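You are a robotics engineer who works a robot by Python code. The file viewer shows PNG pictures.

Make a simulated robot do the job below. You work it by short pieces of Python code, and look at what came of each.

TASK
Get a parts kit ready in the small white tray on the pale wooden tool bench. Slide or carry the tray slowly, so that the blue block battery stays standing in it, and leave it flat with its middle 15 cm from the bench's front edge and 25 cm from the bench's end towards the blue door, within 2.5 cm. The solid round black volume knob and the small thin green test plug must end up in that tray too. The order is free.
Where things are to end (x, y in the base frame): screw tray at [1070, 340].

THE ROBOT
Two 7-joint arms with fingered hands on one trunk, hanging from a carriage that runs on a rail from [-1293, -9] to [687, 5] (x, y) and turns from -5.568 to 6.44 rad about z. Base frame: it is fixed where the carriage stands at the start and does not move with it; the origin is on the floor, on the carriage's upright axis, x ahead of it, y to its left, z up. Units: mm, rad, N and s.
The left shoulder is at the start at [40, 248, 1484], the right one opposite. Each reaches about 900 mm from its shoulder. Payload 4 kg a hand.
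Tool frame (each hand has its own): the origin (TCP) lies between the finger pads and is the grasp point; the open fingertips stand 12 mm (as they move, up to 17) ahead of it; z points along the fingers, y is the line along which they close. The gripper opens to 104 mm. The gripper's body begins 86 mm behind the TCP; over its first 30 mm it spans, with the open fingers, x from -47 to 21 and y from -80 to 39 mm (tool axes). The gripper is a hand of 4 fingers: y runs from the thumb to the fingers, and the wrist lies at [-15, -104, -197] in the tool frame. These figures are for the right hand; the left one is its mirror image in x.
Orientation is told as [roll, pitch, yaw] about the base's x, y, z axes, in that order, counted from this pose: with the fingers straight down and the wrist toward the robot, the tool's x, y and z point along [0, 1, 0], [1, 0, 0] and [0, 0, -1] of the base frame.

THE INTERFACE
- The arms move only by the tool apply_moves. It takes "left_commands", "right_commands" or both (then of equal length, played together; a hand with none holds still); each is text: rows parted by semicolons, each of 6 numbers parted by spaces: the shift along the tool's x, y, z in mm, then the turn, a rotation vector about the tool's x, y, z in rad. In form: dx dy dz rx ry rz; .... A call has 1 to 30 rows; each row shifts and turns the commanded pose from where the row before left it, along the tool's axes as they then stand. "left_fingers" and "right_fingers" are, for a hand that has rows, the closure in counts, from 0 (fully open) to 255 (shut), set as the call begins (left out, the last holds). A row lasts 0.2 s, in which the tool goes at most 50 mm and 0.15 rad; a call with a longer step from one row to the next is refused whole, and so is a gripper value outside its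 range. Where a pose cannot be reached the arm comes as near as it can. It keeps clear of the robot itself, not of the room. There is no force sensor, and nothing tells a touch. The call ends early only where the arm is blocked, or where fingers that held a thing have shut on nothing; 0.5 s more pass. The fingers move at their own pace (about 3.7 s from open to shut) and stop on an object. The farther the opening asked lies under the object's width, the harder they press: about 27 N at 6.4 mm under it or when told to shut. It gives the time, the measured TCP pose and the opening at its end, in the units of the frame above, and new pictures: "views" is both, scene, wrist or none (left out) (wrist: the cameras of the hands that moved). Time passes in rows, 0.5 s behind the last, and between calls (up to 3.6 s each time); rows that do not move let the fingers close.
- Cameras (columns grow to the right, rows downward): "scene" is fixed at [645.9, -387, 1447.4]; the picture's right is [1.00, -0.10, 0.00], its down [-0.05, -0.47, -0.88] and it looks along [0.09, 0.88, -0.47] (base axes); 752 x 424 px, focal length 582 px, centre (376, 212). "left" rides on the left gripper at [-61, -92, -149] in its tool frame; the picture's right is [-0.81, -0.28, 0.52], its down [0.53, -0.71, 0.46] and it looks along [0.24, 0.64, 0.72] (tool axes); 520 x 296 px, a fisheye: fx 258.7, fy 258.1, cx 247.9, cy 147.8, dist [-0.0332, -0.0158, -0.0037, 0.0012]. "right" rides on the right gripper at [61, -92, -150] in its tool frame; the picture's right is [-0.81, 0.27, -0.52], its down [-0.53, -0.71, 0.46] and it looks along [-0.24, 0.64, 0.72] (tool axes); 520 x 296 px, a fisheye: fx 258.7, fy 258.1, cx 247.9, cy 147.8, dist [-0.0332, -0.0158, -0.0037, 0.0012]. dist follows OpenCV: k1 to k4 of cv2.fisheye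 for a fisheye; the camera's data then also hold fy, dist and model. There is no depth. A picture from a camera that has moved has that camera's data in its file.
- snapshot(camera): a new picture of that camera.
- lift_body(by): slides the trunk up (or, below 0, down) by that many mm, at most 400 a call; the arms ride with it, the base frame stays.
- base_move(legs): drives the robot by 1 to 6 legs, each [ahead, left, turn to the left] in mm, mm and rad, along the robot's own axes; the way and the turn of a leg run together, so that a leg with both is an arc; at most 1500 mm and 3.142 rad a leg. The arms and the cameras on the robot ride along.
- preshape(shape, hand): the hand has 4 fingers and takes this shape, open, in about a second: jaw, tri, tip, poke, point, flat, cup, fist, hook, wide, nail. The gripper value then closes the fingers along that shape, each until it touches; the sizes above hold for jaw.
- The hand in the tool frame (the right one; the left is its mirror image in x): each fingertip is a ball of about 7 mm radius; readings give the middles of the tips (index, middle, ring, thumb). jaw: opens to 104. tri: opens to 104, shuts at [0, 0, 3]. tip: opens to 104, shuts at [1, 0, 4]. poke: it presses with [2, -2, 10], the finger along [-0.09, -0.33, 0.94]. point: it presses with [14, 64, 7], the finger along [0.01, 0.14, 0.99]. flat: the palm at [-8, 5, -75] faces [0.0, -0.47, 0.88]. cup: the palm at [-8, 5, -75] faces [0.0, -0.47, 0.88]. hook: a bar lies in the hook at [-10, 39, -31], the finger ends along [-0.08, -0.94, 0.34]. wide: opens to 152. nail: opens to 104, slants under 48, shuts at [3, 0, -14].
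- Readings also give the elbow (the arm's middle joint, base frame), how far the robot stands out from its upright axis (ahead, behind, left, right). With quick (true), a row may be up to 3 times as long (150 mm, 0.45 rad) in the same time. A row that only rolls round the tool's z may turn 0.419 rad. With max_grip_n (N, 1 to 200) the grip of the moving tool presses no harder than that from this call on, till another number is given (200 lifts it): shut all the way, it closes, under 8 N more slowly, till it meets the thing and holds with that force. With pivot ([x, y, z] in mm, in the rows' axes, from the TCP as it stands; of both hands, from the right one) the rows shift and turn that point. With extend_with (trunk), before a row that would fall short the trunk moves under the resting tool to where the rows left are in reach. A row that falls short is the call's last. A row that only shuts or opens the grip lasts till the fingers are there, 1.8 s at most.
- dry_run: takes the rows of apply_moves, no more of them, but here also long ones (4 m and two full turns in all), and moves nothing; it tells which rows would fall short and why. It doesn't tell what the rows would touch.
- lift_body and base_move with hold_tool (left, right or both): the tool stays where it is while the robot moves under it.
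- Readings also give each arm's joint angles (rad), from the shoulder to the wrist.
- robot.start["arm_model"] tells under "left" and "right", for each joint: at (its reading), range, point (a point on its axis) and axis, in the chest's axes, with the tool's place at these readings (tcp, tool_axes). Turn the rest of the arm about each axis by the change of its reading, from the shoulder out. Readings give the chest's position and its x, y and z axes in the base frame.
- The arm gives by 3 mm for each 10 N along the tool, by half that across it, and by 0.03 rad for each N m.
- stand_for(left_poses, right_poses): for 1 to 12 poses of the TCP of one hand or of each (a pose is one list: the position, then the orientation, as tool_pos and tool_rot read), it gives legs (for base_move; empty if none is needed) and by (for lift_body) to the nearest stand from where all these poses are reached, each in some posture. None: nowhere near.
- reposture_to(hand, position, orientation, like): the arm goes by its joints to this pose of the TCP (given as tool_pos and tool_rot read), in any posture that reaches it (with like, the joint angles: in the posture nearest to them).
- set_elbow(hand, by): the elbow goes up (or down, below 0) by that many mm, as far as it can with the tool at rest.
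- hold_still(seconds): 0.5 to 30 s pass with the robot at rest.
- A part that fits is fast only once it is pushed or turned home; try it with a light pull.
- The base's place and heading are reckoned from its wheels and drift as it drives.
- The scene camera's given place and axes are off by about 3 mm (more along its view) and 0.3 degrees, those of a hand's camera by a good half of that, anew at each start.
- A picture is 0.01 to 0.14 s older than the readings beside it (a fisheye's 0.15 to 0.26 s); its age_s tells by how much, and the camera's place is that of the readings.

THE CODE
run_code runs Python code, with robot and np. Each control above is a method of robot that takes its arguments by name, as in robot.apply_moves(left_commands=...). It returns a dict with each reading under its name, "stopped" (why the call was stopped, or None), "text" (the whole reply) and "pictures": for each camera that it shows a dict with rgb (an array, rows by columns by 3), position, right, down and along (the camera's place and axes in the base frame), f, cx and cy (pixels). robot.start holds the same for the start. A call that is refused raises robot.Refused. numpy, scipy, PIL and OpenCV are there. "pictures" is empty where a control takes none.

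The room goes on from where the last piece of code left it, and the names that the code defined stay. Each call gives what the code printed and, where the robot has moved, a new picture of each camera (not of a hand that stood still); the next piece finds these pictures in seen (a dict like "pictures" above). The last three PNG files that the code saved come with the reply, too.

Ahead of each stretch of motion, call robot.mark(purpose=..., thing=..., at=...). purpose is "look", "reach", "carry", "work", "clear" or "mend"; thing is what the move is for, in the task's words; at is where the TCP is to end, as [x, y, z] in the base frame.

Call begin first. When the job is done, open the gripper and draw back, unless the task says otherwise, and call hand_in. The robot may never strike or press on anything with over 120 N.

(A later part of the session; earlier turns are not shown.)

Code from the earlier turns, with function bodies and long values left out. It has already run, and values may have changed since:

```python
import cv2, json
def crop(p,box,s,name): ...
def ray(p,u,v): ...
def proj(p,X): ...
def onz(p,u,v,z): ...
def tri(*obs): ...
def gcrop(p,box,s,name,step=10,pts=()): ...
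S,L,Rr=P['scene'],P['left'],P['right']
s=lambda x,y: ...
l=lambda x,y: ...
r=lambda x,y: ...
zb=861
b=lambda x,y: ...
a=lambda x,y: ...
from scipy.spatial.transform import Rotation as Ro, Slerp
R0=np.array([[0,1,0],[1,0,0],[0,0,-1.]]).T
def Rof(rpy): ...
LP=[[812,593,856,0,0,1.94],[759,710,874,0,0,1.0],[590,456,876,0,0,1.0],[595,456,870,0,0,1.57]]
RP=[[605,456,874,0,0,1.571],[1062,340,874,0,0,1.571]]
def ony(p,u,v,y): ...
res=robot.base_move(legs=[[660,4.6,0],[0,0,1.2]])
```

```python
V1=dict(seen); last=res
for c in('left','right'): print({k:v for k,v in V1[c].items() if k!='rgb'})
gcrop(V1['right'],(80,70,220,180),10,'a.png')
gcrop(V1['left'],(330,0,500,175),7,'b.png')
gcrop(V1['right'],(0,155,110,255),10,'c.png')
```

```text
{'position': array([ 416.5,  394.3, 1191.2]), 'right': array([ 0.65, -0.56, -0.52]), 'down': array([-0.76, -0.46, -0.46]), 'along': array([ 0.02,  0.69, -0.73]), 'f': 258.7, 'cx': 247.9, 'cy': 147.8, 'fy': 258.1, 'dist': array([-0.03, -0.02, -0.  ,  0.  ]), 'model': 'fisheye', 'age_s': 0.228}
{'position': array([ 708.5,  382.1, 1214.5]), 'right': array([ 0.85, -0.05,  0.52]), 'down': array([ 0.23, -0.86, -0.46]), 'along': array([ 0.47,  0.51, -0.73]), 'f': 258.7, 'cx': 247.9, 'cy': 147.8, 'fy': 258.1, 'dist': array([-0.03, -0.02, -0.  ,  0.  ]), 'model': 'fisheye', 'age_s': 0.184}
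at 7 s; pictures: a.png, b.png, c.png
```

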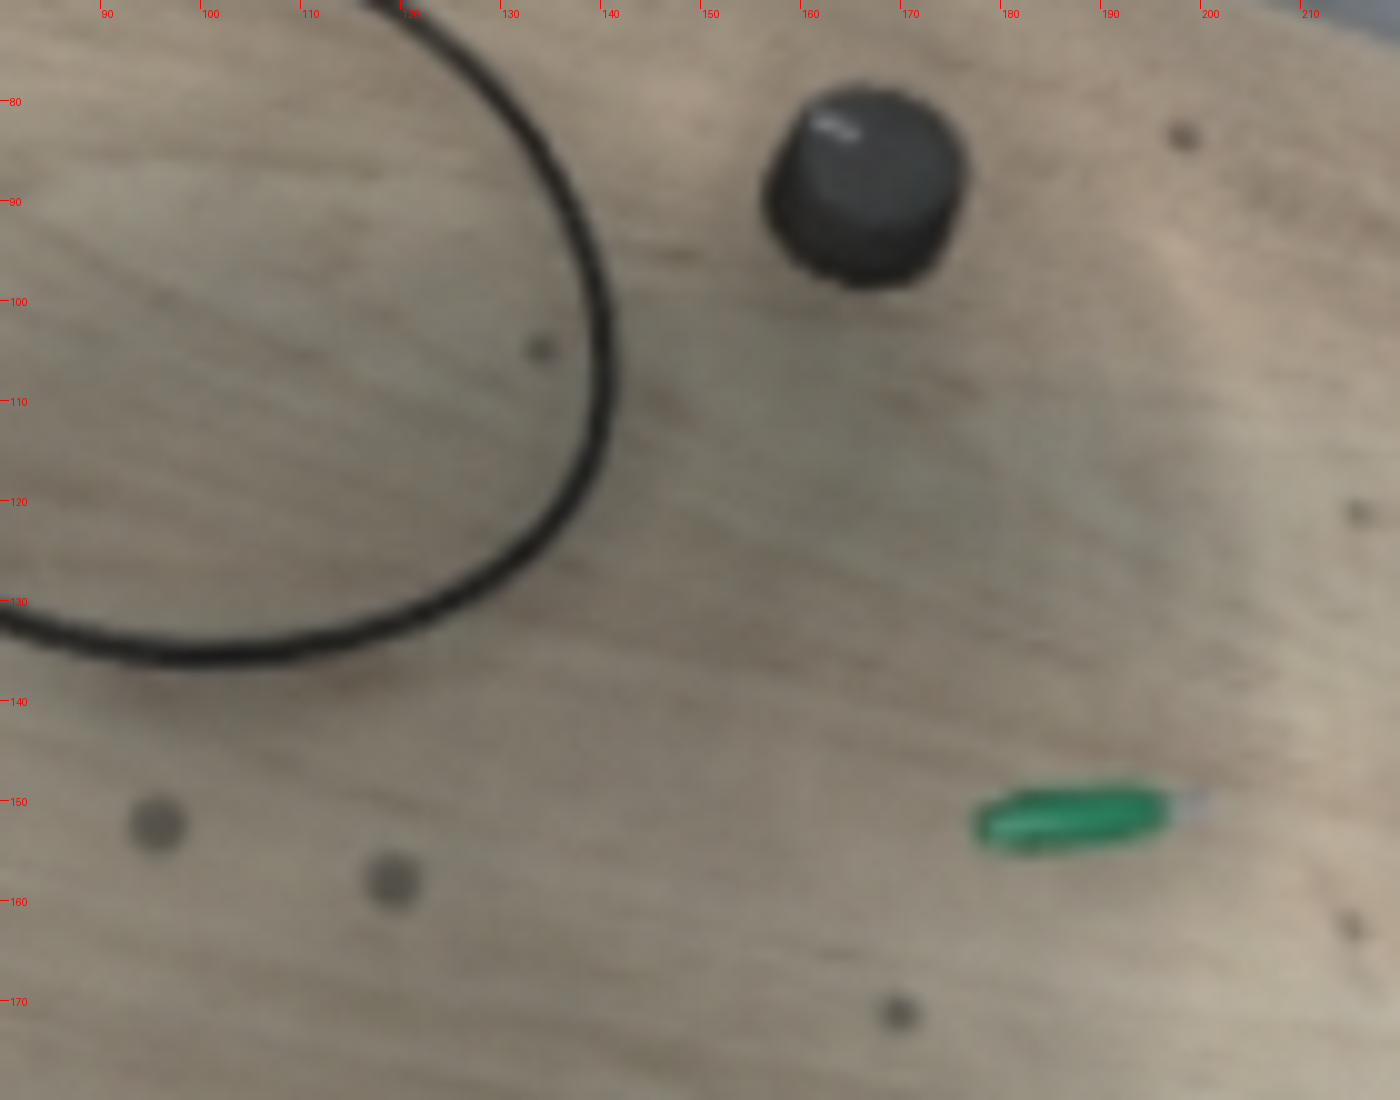

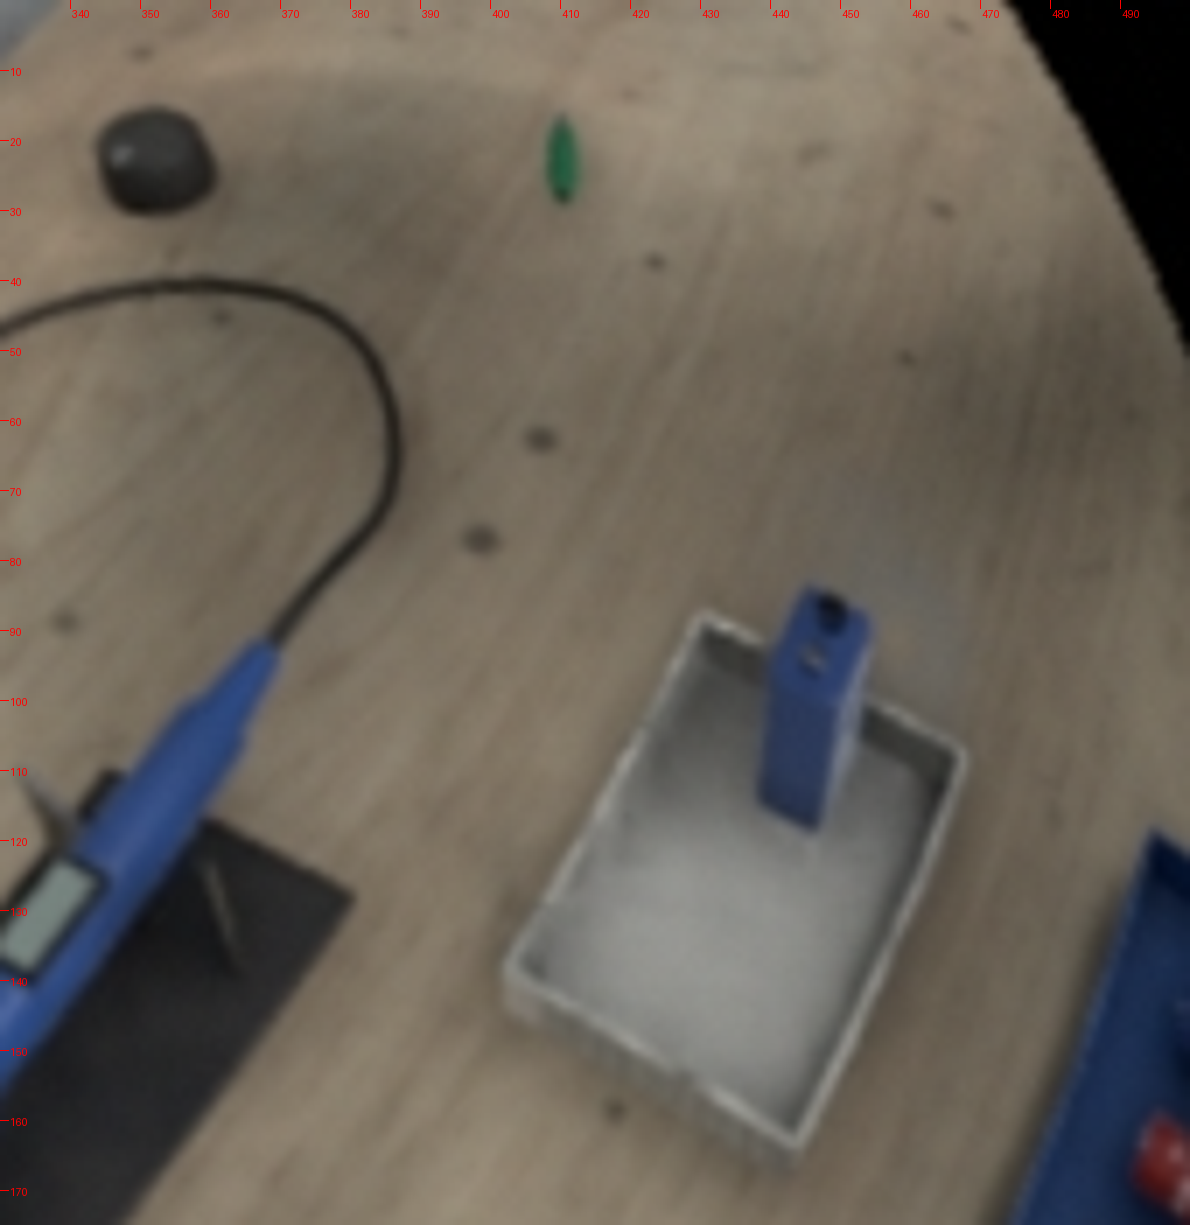

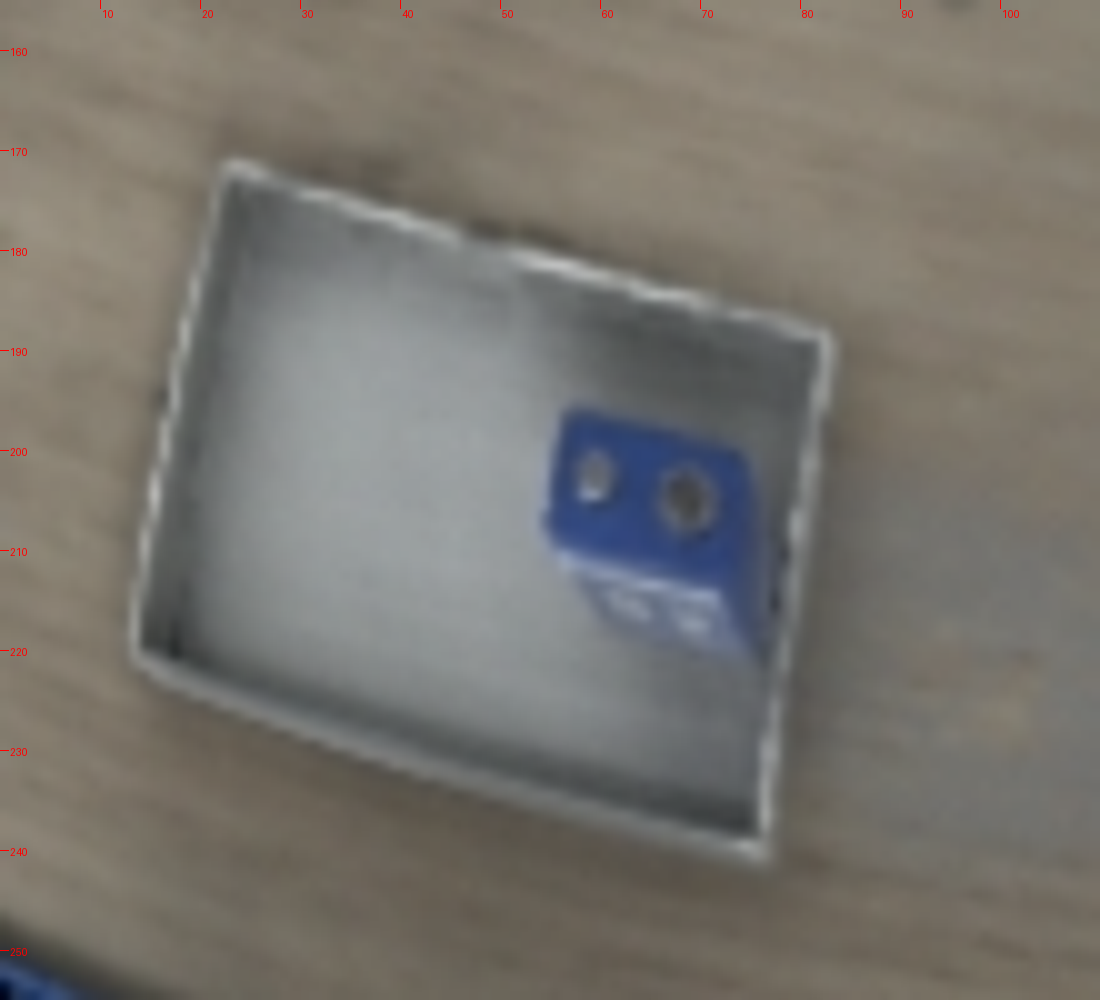

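```python
R1,L1=V1['right'],V1['left']
ra=lambda x,y:(R1,80+x/10,70+y/10)
rc=lambda x,y:(R1,x/10,155+y/10)
lb=lambda x,y:(L1,330+x/7,y/7)
for n,o in dict(k4=(ra(157,824),lb(480,540)),k5=(ra(393,882),lb(540,439)),k6=(ra(898,1014),lb(655,262)),k7=(ra(541,350),lb(221,317)),k8=(ra(1183,137),lb(142,52)),
  plug=(ra(1072,817),lb(563,160)),knobmark=(ra(835,127),lb(122,154)),knobtop=(ra(878,158),lb(148,146)),knobc=(ra(866,188),lb(156,162)),
  BL=(rc(230,166),lb(511,967)),BR=(rc(828,337),lb(703,617)),FR=(rc(764,852),lb(962,755)),FL=(rc(135,652),lb(797,1140)),term=(rc(688,498),lb(831,606))).items():
    print(n,tri(*o),onz(*o[0],861),onz(*o[1],861))
print(onz(*ra(975,826),866),onz(*ra(1170,808),866),onz(*ra(1212,804),866),onz(*ra(1070,785),866),onz(*ra(1075,850),866))
print(onz(*ra(763,195),865),onz(*ra(955,235),865))
for q in((565,405),(745,450),(722,595),(545,545)): print(onz(*rc(*q),909))
```

```text
k4 (array([672.4, 554.7, 857. ]), [0.8, 0.8]) [672.87 551.88 861.  ] [669.6  553.66 861.  ]
k5 (array([711.1, 554.9, 857.1]), [0.9, 0.9]) [711.05 551.92 861.  ] [707.96 554.01 861.  ]
k6 (array([793. , 551.2, 857.6]), [0.5, 0.5]) [792.18 549.08 861.  ] [789.43 550.15 861.  ]
k7 (array([714.7, 657.8, 857.6]), [0.9, 0.9]) [714.62 654.01 861.  ] [712.06 656.19 861.  ]
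k8 (array([827.9, 752.3, 858.8]), [0.7, 0.7]) [827.06 749.02 861.  ] [825.82 750.93 861.  ]
plug (array([817.2, 589.1, 864.5]), [0.7, 0.7]) [818.14 590.39 861.  ] [821.85 592.01 861.  ]
knobmark (array([755.5, 711.8, 874.1]), [0.9, 0.9]) [757.24 723.13 861.  ] [770.17 726.24 861.  ]
knobtop (array([765. , 709.1, 871.5]), [0.4, 0.4]) [766.72 718.62 861.  ] [776.78 720.05 861.  ]
knobc (array([765.1, 707.9, 865. ]), [0.9, 0.9]) [765.64 710.39 861.  ] [769.96 712.98 861.  ]
BL (array([567.1, 489.4, 871.8]), [0.5, 0.5]) [562.67 492.24 861.  ] [572.27 493.2  861.  ]
BR (array([666.8, 489.9, 872.5]), [0.6, 0.6]) [665.44 492.91 861.  ] [676.01 494.03 861.  ]
FR (array([667.9, 419.8, 870.8]), [0.9, 0.9]) [666.73 420.02 861.  ] [675.72 421.53 861.  ]
FL (array([567.5, 419.2, 871.9]), [0.6, 0.6]) [562.99 419.81 861.  ] [572.64 420.65 861.  ]
term (array([656.8, 455.1, 907.8]), [0.7, 0.7]) [648.88 465.37 861.  ] [696.62 465.92 861.  ]
[800.48 581.69 866.  ] [833.4  593.42 866.  ] [840.78 596.08 866.  ] [815.82 593.21 866.  ] [817.52 581.6  866.  ]
[746.36 697.9  865.  ] [783.32 701.78 865.  ]
[638.59 461.07 909.  ]
[663.27 461.58 909.  ]
[663.29 443.66 909.  ]
[639.26 443.79 909.  ]
at 7 s; pictures: none, as the robot has not moved
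```

```python
for q in((370,0),(470,70),(545,160),(590,260),(606,370)): print(onz(*ra(*q),861))
from scipy.interpolate import BSpline
def pose(h,rs=None):
    rs=rs or last; return np.array(rs[h+'_tool_pos'],float),Rof(rs[h+'_tool_rot'])
CMD={h:pose(h) for h in('left','right')}
def bez(C,t):
    C=[np.array(c,float) for c in C]
    while len(C)>1: C=[a+(b-a)*t for a,b in zip(C,C[1:])]
    return C[0]
def seg(p0,Ra,ctrl,rpy,n,ease=True,rot=(0,1)):
    C=[p0]+list(ctrl); ts=np.linspace(0,1,400); X=np.array([bez(C,t) for t in ts])
    sl=np.r_[0,np.cumsum(np.linalg.norm(np.diff(X,axis=0),axis=1))]+ts*1e-9
    Rb=Ra if rpy is None else Rof(rpy); rv=Ro.from_matrix(Ra.T@Rb).as_rotvec(); out=[]
    for i in range(1,n+1):
        u=i/n; e=(0.5-0.5*np.cos(np.pi*u))*0.8+0.2*u if ease else u
        w=np.clip((e-rot[0])/(rot[1]-rot[0]),0,1)
        out.append((bez(C,np.interp(e*sl[-1],sl,ts)),Ra@Ro.from_rotvec(rv*w).as_matrix()))
    return out
def rows(start,poses):
    p,R=start;o=[]
    for q,Q in poses:
        d=R.T@(q-p);rv=Ro.from_matrix(R.T@Q).as_rotvec()
        o.append('%.3f %.3f %.3f %.5f %.5f %.5f'%(*d,*rv));p,R=q,Q
    return '; '.join(o)
def plan(h,ctrl,rpy,n,**k): return seg(*CMD[h],ctrl,rpy,n,**k)
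def show(res,hs=('left','right')):
    print('t',res['clock'],'stopped',res['stopped'],'chest',res['chest position'])
    for h in hs: print(h,res[h+'_tool_pos'],res[h+'_tool_rot'],'cmd',CMD[h][0],'w',res[h+'_gripper_width'],res[h+'_shape'],res[h+'_fingertips'],res[h+'_joint angles'],res[h+'_elbow'])
def go(left=None,right=None,dry=False,**kw):
    global last
    a={}
    if left: a['left_commands']=rows(CMD['left'],left)
    if right: a['right_commands']=rows(CMD['right'],right)
    if dry: print(robot.dry_run(**a)['text']); return
    res=robot.apply_moves(**a,**kw); last=res
    if left: CMD['left']=left[-1]
    if right: CMD['right']=right[-1]
    show(res,[h for h,x in(('left',left),('right',right)) if x])
    if res['stopped']: print(res['text'])
    return res
pl=plan('left',[(765,708,1062)],(0,0,0.85),14)
go(left=pl,dry=True)
```

```text
[663.09 721.63 861.  ]
[686.48 711.38 861.  ]
[705.56 695.26 861.  ]
[718.8  675.79 861.  ]
[726.63 653.53 861.  ]
every row is in reach
left fingertips at the last pose, as now bent (base frame): [[807.0, 748.0, 1058.0], [795.0, 760.0, 1057.0], [783.0, 771.0, 1061.0], [726.0, 664.0, 1059.0]]
at 7 s; pictures: scene
```

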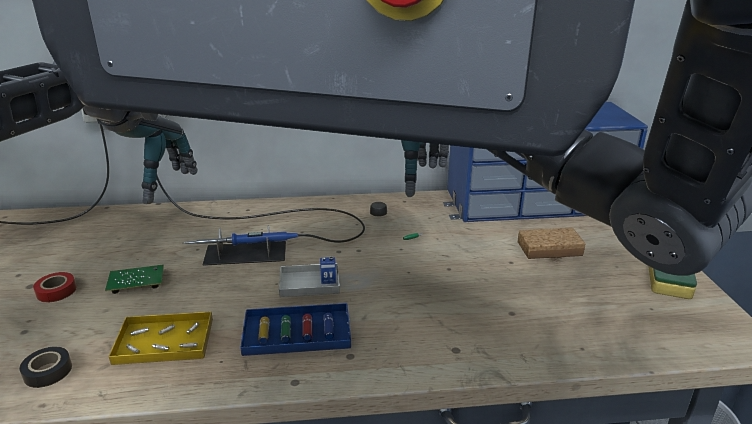

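```python
robot.mark(purpose="reach",thing="black volume knob",at=[765,708,873])
res=robot.preshape(shape='tip',hand='left'); last=res; show(res,['left'])
res=go(left=pl,left_fingers=113)
```

```text
t 7.7 stopped None chest [663.1, 4.4, 1484.2]
left [395.9, 502.0, 1043.1] [0.001, 0.001, 1.187] cmd [ 396.2  502.  1043. ] w 99.2 tip [[0.4, 58.8, 3.3], [8.9, -4.1, -42.3], [25.5, -7.2, -51.6], [0.2, -59.4, 1.9]] [-0.679, 0.658, 0.37, 2.122, 0.677, -0.897, 0.098] [201.9, 87.8, 1272.4]
t 10.9 stopped None chest [663.0, 4.2, 1484.2]
left [764.6, 707.0, 1061.5] [0.002, 0.004, 0.85] cmd [ 765.  708. 1062.] w 57.4 tip [[0.2, 35.5, 3.5], [8.9, -4.5, -46.8], [25.0, -7.2, -55.2], [0.5, -37.3, 3.6]] [0.656, 0.232, -0.457, 1.148, 0.473, -1.04, -0.038] [474.0, 359.3, 1248.5]
at 11 s; pictures: scene, left
```

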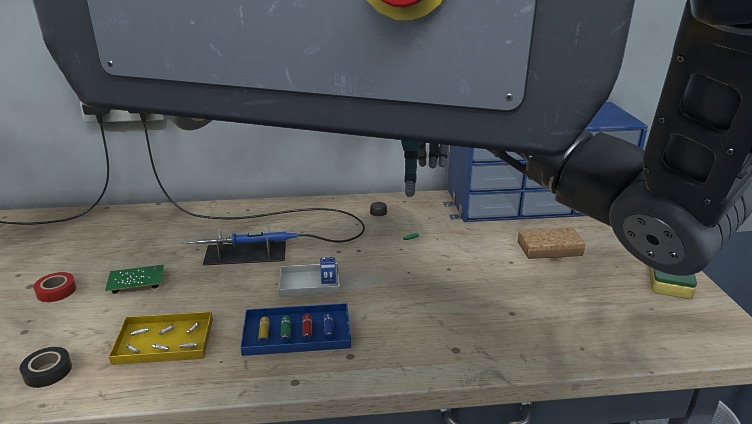

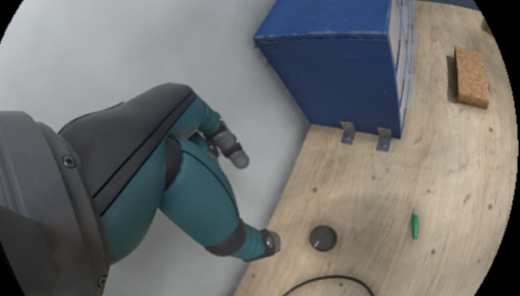

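```python
V2=dict(seen)
res=robot.lift_body(by=-140); last=res
for h in CMD: CMD[h]=(CMD[h][0]+[0,0,-140],CMD[h][1])
show(res)
```

```text
t 13.2 stopped None chest [661.9, 4.1, 1344.2]
left [764.5, 706.9, 923.1] [0.0, 0.001, 0.851] cmd [765. 708. 922.] w 57.4 tip [[0.2, 35.5, 3.5], [8.9, -4.5, -46.8], [25.0, -7.2, -55.2], [0.5, -37.3, 3.6]] [0.653, 0.227, -0.447, 1.15, 0.466, -1.042, -0.044] [470.2, 357.3, 1107.2]
right [797.7, 443.9, 924.4] [0.0, 0.0, 1.188] cmd [797.8 443.3 922.9] w 103.7 jaw [[5.4, 57.7, 3.0], [-11.1, 58.8, 3.7], [-28.0, 59.3, 0.2], [0.1, -58.9, 1.6]] [0.391, 0.157, -1.002, 1.787, -0.131, -1.518, 1.012] [984.0, 68.9, 1051.3]
at 13 s; pictures: scene, right, left
```

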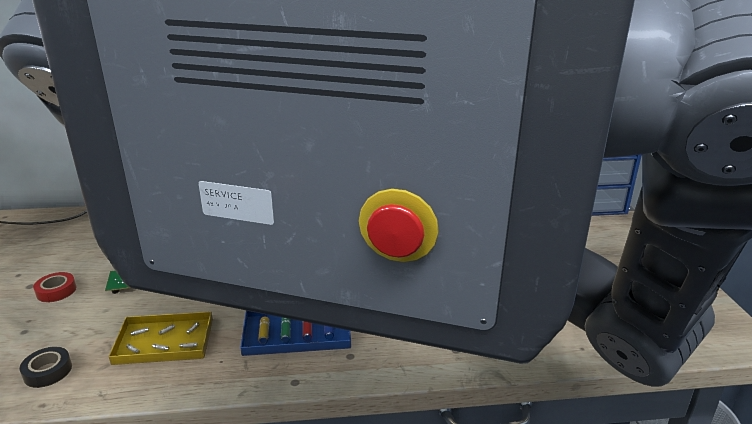

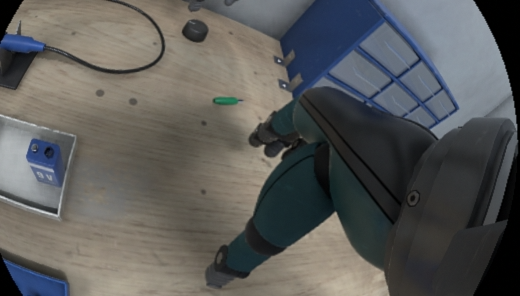

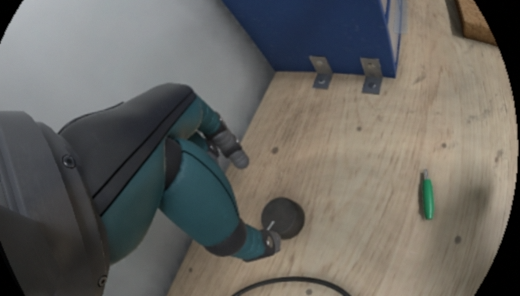

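```python
V3=dict(seen)
views={'S':(S,'S',0),'L0':(L,'L',0),'R0':(Rr,'R',0),'L1':(L1,'L',1),'R1':(R1,'R',1),'L2':(V2['left'],'L',1),'L3':(V3['left'],'L',1),'R3':(V3['right'],'R',1)}
R3,L3,L2=V3['right'],V3['left'],V2['left']
K={'k1':(676,262),'k2':(597,217),'k3':(560.5,457),'k4':(672.4,554.7),'k5':(711.1,554.9),'k6':(793,551.2),'k7':(714.7,657.8),'k8':(827.9,752.3),
   'k9':onz(*ra(1358,513),858)[:2],'k10':onz(*ra(1352,927),858)[:2],'k11':onz(R1,167,220,858)[:2]}
for i,q in enumerate([(455.7,350.7),(512,313.7),(511,262.5)]): K['m%d'%i]=onz(S,*q,862)[:2]+[5,-3]
def blob(p,uv,r=4):
    g=p['rgb'].astype(np.float32).mean(2); H,W=g.shape
    u,v=uv
    if not(8<u<W-8 and 8<v<H-8): return None
    bg=cv2.medianBlur(g.astype(np.uint8),17).astype(np.float32); d=cv2.GaussianBlur(bg-g,(0,0),1.0)
    x0,y0=int(u),int(v); c=np.median(p['rgb'][y0-7:y0+8,x0-7:x0+8].reshape(-1,3),0)
    if not(c[0]>c[2]+8 and c[0]>70): return None
    w=d[y0-r:y0+r+1,x0-r:x0+r+1]; j,i=np.unravel_index(w.argmax(),w.shape)
    if w.max()<10 or min(i,j)==0 or max(i,j)==2*r: return None
    x1,y1=x0-r+i,y0-r+j
    m=(d>0.55*w.max()).astype(np.uint8); n,lab=cv2.connectedComponents(m); mm=lab==lab[y1,x1]
    if mm.sum()>120: return None
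    ys,xs=np.nonzero(mm); ww=d[mm]-0.55*w.max()
    return (xs@ww/ww.sum()+.5,ys@ww/ww.sum()+.5)
def collect():
    obs=[]
    for vn,(p,cam,mv) in views.items():
        for kn,xy in K.items():
            X=np.r_[xy,858.] if mv else np.r_[xy[0]-5,xy[1],862.]
            if (X-p['position'])@p['along']<=0: continue
            uv=proj(p,X); q=blob(p,uv,5)
            if q: obs.append((vn,kn,np.array(q),np.array(q)-uv))
    return obs
obs=collect()
for o in obs: print(o)
from scipy.optimize import least_squares
def adj(p,dc,dv=np.zeros(6),drift=None):
    M=np.array([p['right'],p['down'],p['along']]).T
    U,_,Vt=np.linalg.svd(M);M=U@Vt
    pos=p['position']+M@dc[:3]+dv[:3]; M=Ro.from_rotvec(dv[3:]).as_matrix()@M@Ro.from_rotvec(dc[3:]).as_matrix()
    if drift is not None:
        Z=Ro.from_euler('z',drift[2]).as_matrix();c=np.array([663,4,0]);pos=Z@(pos-c)+c+[drift[0],drift[1],0];M=Z@M
    q=dict(p);q.update(position=pos,right=M[:,0],down=M[:,1],along=M[:,2]);return q
def BA(obs,extra=None):
    vn=list(views);kn=list(K)
    def un(x):
        return x[0],x[1:4],dict(zip('SLR',x[4:22].reshape(3,6))),dict(zip(vn,x[22:22+6*len(vn)].reshape(-1,6))),dict(zip(kn,x[22+6*len(vn):].reshape(-1,2)))
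    def cams(x):
        z,dr,dc,dv,k=un(x); return {n:adj(p,dc[c],dv[n],None if mv else dr) for n,(p,c,mv) in views.items()}
    def f(x):
        z,dr,dc,dv,k=un(x);C=cams(x);r=[]
        for v,n,uv,_ in obs:
            e=(proj(C[v],np.r_[k[n],z])-uv)/0.3; r+=list(e/(1+(e@e)/9)**0.25)
        r+=list(dr/[8,2,0.01])
        r+=list(dc['S']/[3,3,5,.005,.005,.005])
        for c in'LR': r+=list(dc[c]/[1.6,1.6,2.2,.003,.003,.003])
        for n in vn: r+=list(dv[n]/[.5,.5,.5,.0012,.0012,.0012])
        for n in kn: r+=list((k[n]-K[n])/50)
        if extra: r+=list(extra(z,dc,C))
        return np.array(r)
    x0=np.r_[859,np.zeros(21+6*len(vn)),np.array([K[n] for n in kn]).ravel()]
    so=least_squares(f,x0,x_scale='jac'); sd=np.sqrt(np.diag(np.linalg.inv(so.jac.T@so.jac)))
    z,dr,dc,dv,k=un(so.x); C=cams(so.x)
    print('z',z,sd[0],'drift',dr*[1,1,1000],sd[1:4]*[1,1,1000]);
    for c in dc: print(c,dc[c]*[1,1,1,1000,1000,1000])
    e=[(v,n,np.linalg.norm(proj(C[v],np.r_[k[n],z])-uv)) for v,n,uv,_ in obs]
    print('med',np.median([x[2] for x in e]),[(a,b,round(c,1)) for a,b,c in e if c>0.8])
    return z,dr,dc,C,k
zb,dr,dc,C,kk=BA(obs)
```

```text
('S', 'k1', array([350.44, 356.65]), array([ 0.91, -2.07]))
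('S', 'k2', array([295.28, 382.78]), array([ 1.28, -2.34]))
('S', 'k3', array([276.72, 284.1 ]), array([ 0.36, -1.67]))
('S', 'k4', array([338.93, 251.98]), array([ 0.23, -0.67]))
('S', 'k5', array([358.83, 250.98]), array([-0.23, -0.56]))
('S', 'k6', array([401.19, 249.73]), array([-0.84, -0.6 ]))
('S', 'k8', array([404.58, 201.79]), array([-0.62, -0.19]))
('S', 'k9', array([429.77, 218.23]), array([-0.75, -0.39]))
('S', 'k10', array([437.38, 239.01]), array([-1.33, -0.67]))
('S', 'k11', array([408.79, 272.82]), array([ 0.22, -0.33]))
('S', 'm0', array([455.9 , 350.57]), array([-0.24, -1.51]))
('S', 'm1', array([512.11, 313.75]), array([-0.45, -1.12]))
('S', 'm2', array([511.13, 262.84]), array([-0.36, -0.56]))
('L0', 'k1', array([322.98,  49.01]), array([-0.45, -0.3 ]))
('L0', 'k2', array([363.02,  56.59]), array([-0.5 , -0.39]))
('L0', 'k10', array([187.34,  86.66]), array([-0.43, -0.63]))
('L0', 'm0', array([292.08,  21.91]), array([ 0.09, -0.2 ]))
('L0', 'm1', array([253.27,  23.83]), array([-0.17, -0.36]))
('R0', 'k1', array([123.71,  70.7 ]), array([0.8 , 1.17]))
('R0', 'k2', array([117.  , 110.19]), array([1.06, 1.04]))
('R0', 'm0', array([166.33,  35.67]), array([0.37, 1.39]))
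('L1', 'k3', array([417.88, 158.59]), array([-1.51,  0.7 ]))
('L1', 'k4', array([398.92,  77.21]), array([0.02, 0.16]))
('L1', 'k5', array([407.39,  62.78]), array([-0.12,  0.12]))
('L1', 'k6', array([423.71,  37.68]), array([-0.06,  0.23]))
('R1', 'k4', array([ 95.84, 152.75]), array([0.03, 1.19]))
('R1', 'k5', array([119.29, 158.33]), array([-0.22,  1.03]))
('R1', 'k6', array([169.86, 171.43]), array([-0.07,  0.43]))
('R1', 'k8', array([198.39,  83.82]), array([0.15, 0.19]))
('R1', 'k9', array([216.13, 121.52]), array([0.32, 0.2 ]))
('R1', 'k10', array([215.26, 162.68]), array([ 0.04, -0.03]))
('R1', 'k11', array([167.91, 221.98]), array([0.89, 1.98]))
('L2', 'k6', array([433.21, 252.02]), array([-0.38,  1.41]))
('L2', 'k8', array([314.76, 190.18]), array([-0.89,  0.04]))
('L2', 'k9', array([373.58, 177.53]), array([-0.86,  0.13]))
('L2', 'k10', array([428.56, 191.51]), array([-0.65,  0.99]))
('L2', 'k11', array([478.65, 261.24]), array([1.2 , 1.06]))
('L2', 'm2', array([490.85, 129.94]), array([ 0.98, -0.82]))
('L3', 'k6', array([457.76, 239.88]), array([-1.62,  4.26]))
('L3', 'k8', array([275.01, 150.68]), array([-2.04,  1.81]))
('L3', 'k9', array([359.28, 128.85]), array([-2.  ,  2.17]))
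('L3', 'k10', array([443.97, 145.68]), array([-1.19,  3.2 ]))
('R3', 'k4', array([100.05,  93.07]), array([-2.12,  1.44]))
('R3', 'k5', array([133.15, 101.54]), array([-2.56,  0.98]))
('R3', 'k6', array([203.9 , 123.25]), array([-2.16,  0.15]))
('R3', 'k8', array([230.82,  33.19]), array([-1.59,  0.04]))
('R3', 'k9', array([255.7,  73.3]), array([-1.35, -0.06]))
('R3', 'k11', array([203.45, 191.87]), array([-1.  ,  2.48]))
z 858.7875240636492 1.5827404580835434 drift [-0.51 -0.92 -0.43] [2.29 1.41 2.96]
S [ 0.07  2.46 -6.86 -0.15  2.57 -2.37]
L [ 0.08 -0.14  1.08 -2.73  0.   -1.87]
R [-0.04 -1.19 -0.44  1.44 -1.89  2.88]
med 0.09081834078073245 []
at 13 s; pictures: none, as the robot has not moved
```

```python
def tips(h,rs=None):
    rs=rs or last;p,R=pose(h,rs);return [p+R@np.array(t) for t in rs[h+'_fingertips']]
def circ(c,r,n=16): return [np.array(c)+[r*np.cos(a),r*np.sin(a),0] for a in np.linspace(0,2*np.pi,n,endpoint=False)]
def ball(p,c,r=7,n=12):
    d=c-p['position'];d/=np.linalg.norm(d);a=np.cross(d,[0,0,1]);a/=np.linalg.norm(a);b=np.cross(d,a)
    return [c]+[c+r*(a*np.cos(t)+b*np.sin(t)) for t in np.linspace(0,2*np.pi,n,endpoint=False)]
T=tips('left')
for h,p in(('left',L3),('right',R3)):
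    q,R=pose(h);print(R.T@(p['position']-q))
kn=circ((765,708,zb),18)+circ((765,708,zb+16),16)
gcrop(C['L3'],(200,115,330,270),7,'a.png',10,ball(C['L3'],T[0])+ball(C['L3'],T[3])+kn)
gcrop(C['R3'],(165,0,265,120),9,'b.png',10,ball(C['R3'],T[0])+ball(C['R3'],T[3])+kn)
gcrop(C['L2'],(295,210,355,265),14,'c.png',10,kn)
```

```text
[ -60.25  -90.56 -149.61]
[  60.85  -90.91 -149.8 ]
at 13 s; pictures: a.png, b.png, c.png
```

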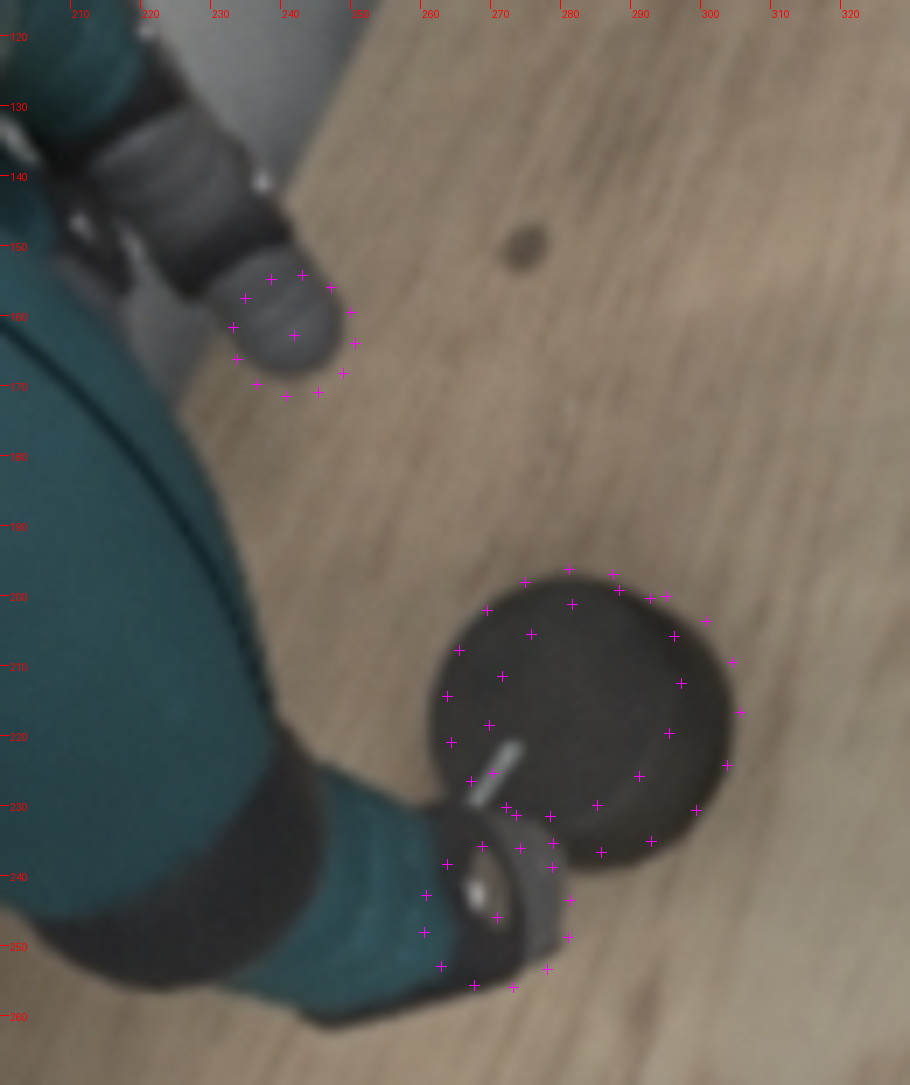

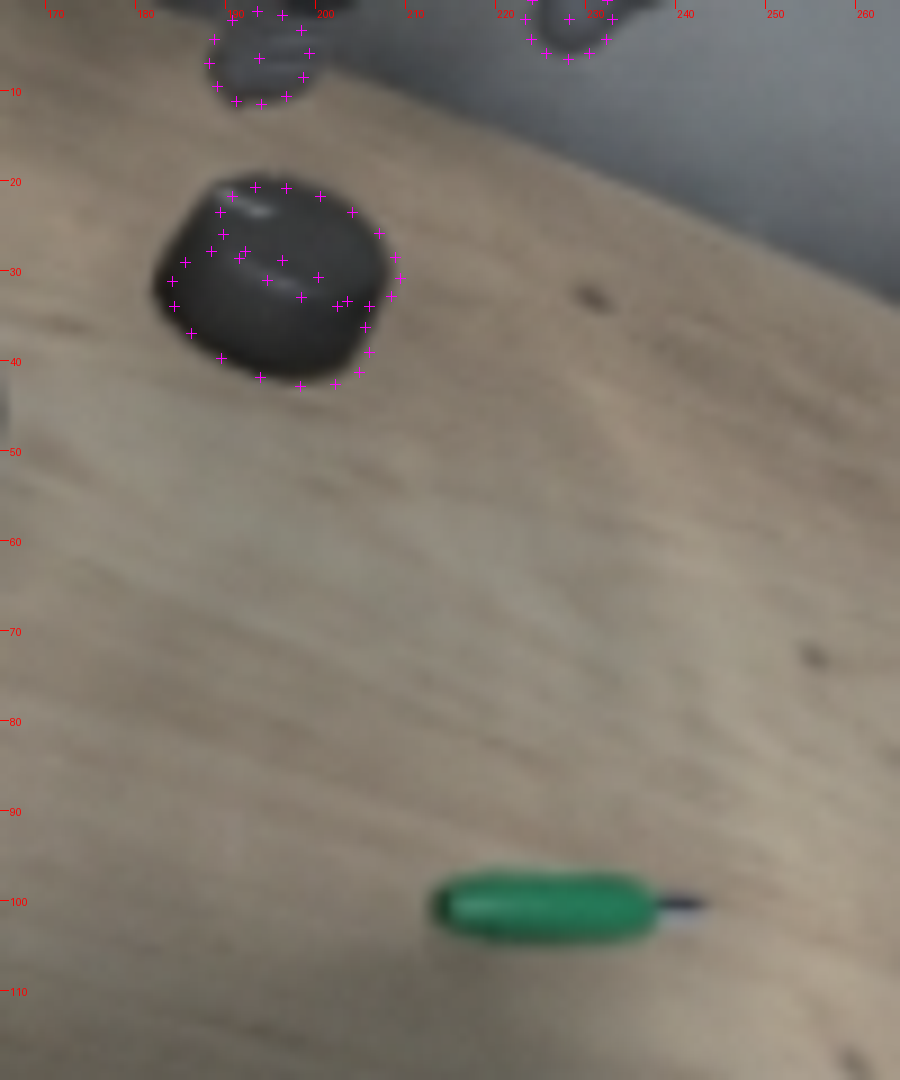

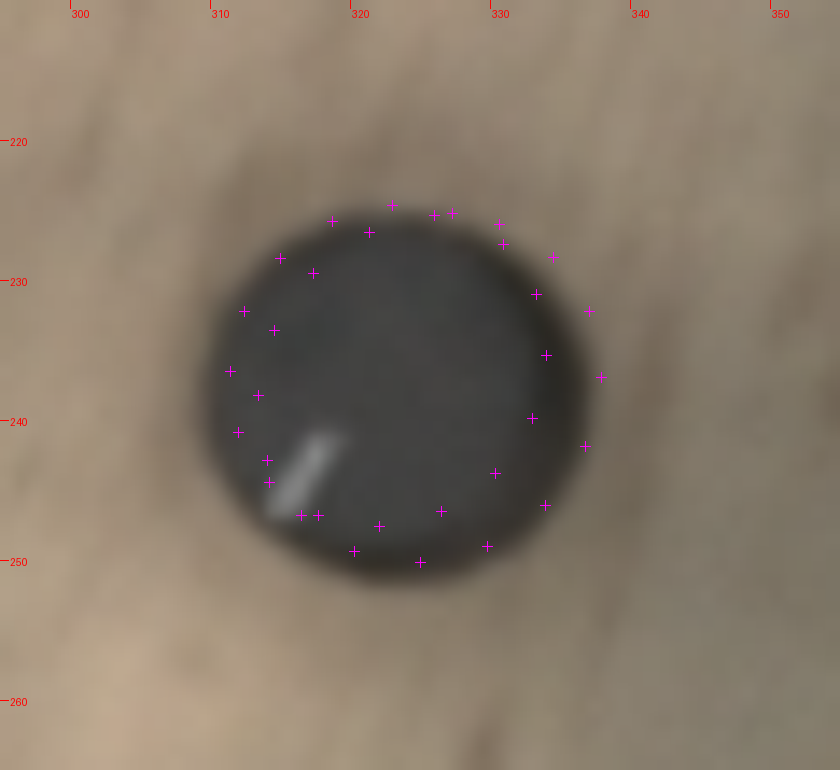

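```python
robot.mark(purpose="reach",thing="black volume knob",at=[764,709,873])
res=go(left=plan('left',[(764,709.3,872)],None,5))
res=go(left=[CMD['left']],left_fingers=255,max_grip_n=10)
sn=robot.snapshot(camera='right')['pictures']['right']; sl=robot.snapshot(camera='left')['pictures']['left']
gcrop(sn,(150,0,260,70),10,'a.png'); gcrop(sl,(190,120,330,280),6,'b.png')
```

```text
t 14.5 stopped None chest [661.9, 4.0, 1344.1]
left [764.3, 708.7, 872.6] [0.0, 0.003, 0.85] cmd [764.  709.3 872. ] w 57.4 tip [[0.2, 35.5, 3.5], [8.9, -4.5, -46.8], [25.0, -7.2, -55.2], [0.5, -37.3, 3.6]] [0.649, 0.194, -0.456, 1.0, 0.471, -0.909, -0.094] [485.1, 351.8, 1107.3]
t 16.5 stopped None chest [661.8, 4.1, 1344.1]
left [764.4, 708.9, 872.4] [0.0, 0.001, 0.85] cmd [764.  709.3 872. ] w 31.6 tip [[0.2, 21.1, 4.5], [9.5, -3.7, -54.1], [25.5, -7.0, -61.2], [0.2, -25.4, 2.8]] [0.649, 0.194, -0.456, 1.0, 0.471, -0.906, -0.094] [485.1, 351.8, 1107.3]
at 16 s; pictures: scene, left, a.png, b.png
```

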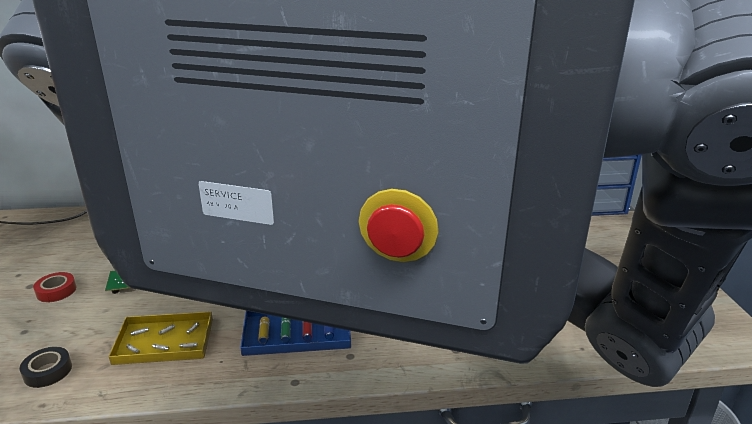

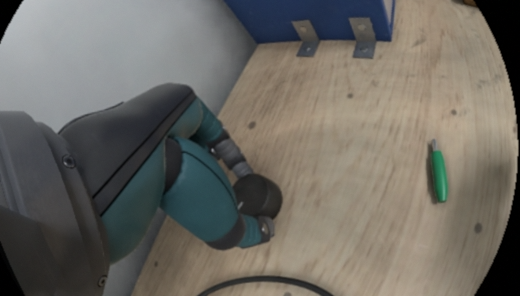

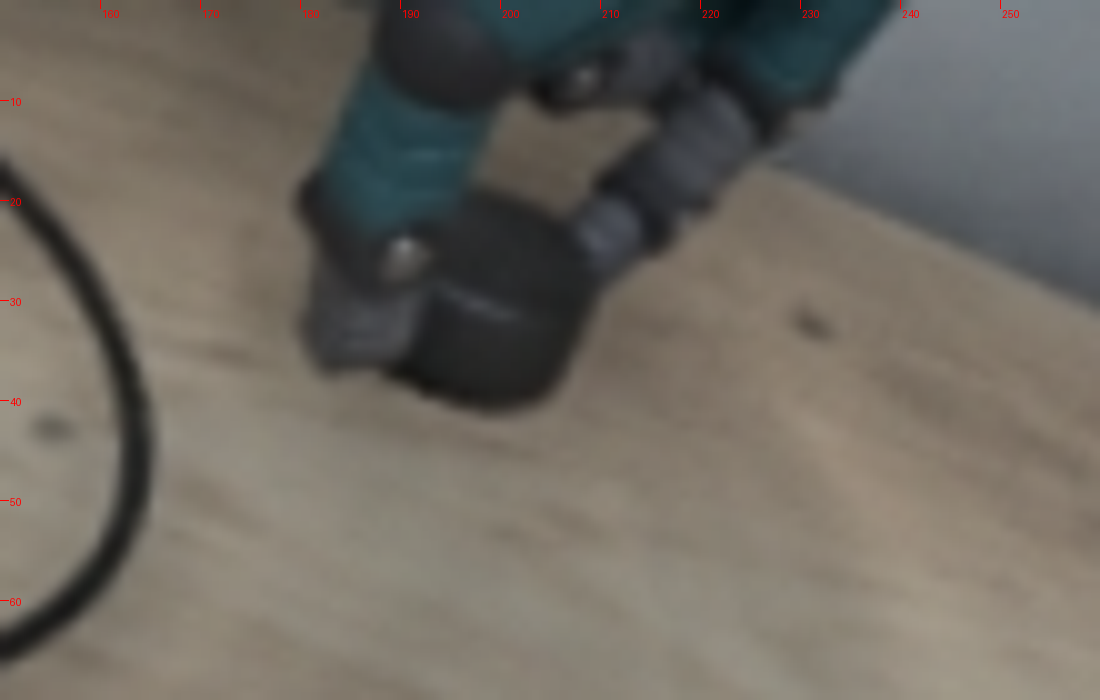

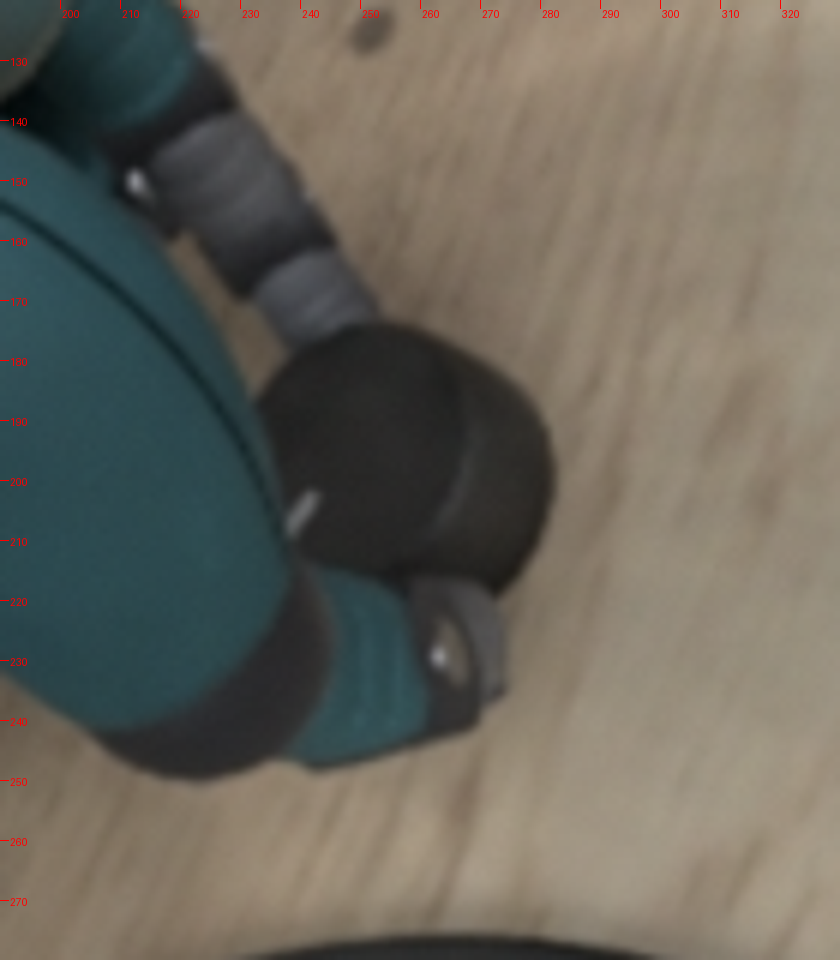

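```python
views['L4']=(sl,'L',1)
def cc(o,n): return (C[n],o[1],o[2])
cor=dict(BL=(rc(230,166),lb(511,967)),BR=(rc(828,337),lb(703,617)),FR=(rc(764,852),lb(962,755)),FL=(rc(135,652),lb(797,1140)))
TC={n:tri(cc(o[0],'R1'),cc(o[1],'L1'))[0] for n,o in cor.items()}
tc=np.mean(list(TC.values()),0);print(TC,tc)
tgt=np.array([tc[0]-17,tc[1],915])
robot.mark(purpose="carry",thing="black volume knob",at=[round(tgt[0]),round(tgt[1]),875])
p0=CMD['left'][0]
pl=plan('left',[p0+[0,0,110],(650,620,965),tgt+[0,0,70],tgt],None,16)
res=go(left=pl)
sn=robot.snapshot(camera='right')['pictures']['right']; sl=robot.snapshot(camera='left')['pictures']['left']
gcrop(sn,(0,60,130,240),6,'a.png'); gcrop(adj(sl,dc['L']),(190,100,380,296),6,'b.png',10,list(TC.values()))
```

```text
{'BL': array([565.2, 489.7, 874.7]), 'BR': array([664.4, 490.5, 874.6]), 'FR': array([665.5, 420.8, 873.1]), 'FL': array([565.7, 420. , 875. ])} [615.2  455.25 874.35]
t 20.1 stopped None chest [661.9, 4.0, 1344.1]
left [598.2, 455.2, 914.6] [0.002, -0.001, 0.85] cmd [598.2  455.25 915.  ] w 31.4 tip [[0.3, 21.6, 5.1], [9.0, -3.2, -57.6], [24.4, -4.9, -66.1], [0.2, -25.4, 2.8]] [-0.318, 0.63, -0.183, 2.243, 0.405, -1.093, 0.194] [254.0, 155.5, 1083.8]
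at 20 s; pictures: scene, left, a.png, b.png
```

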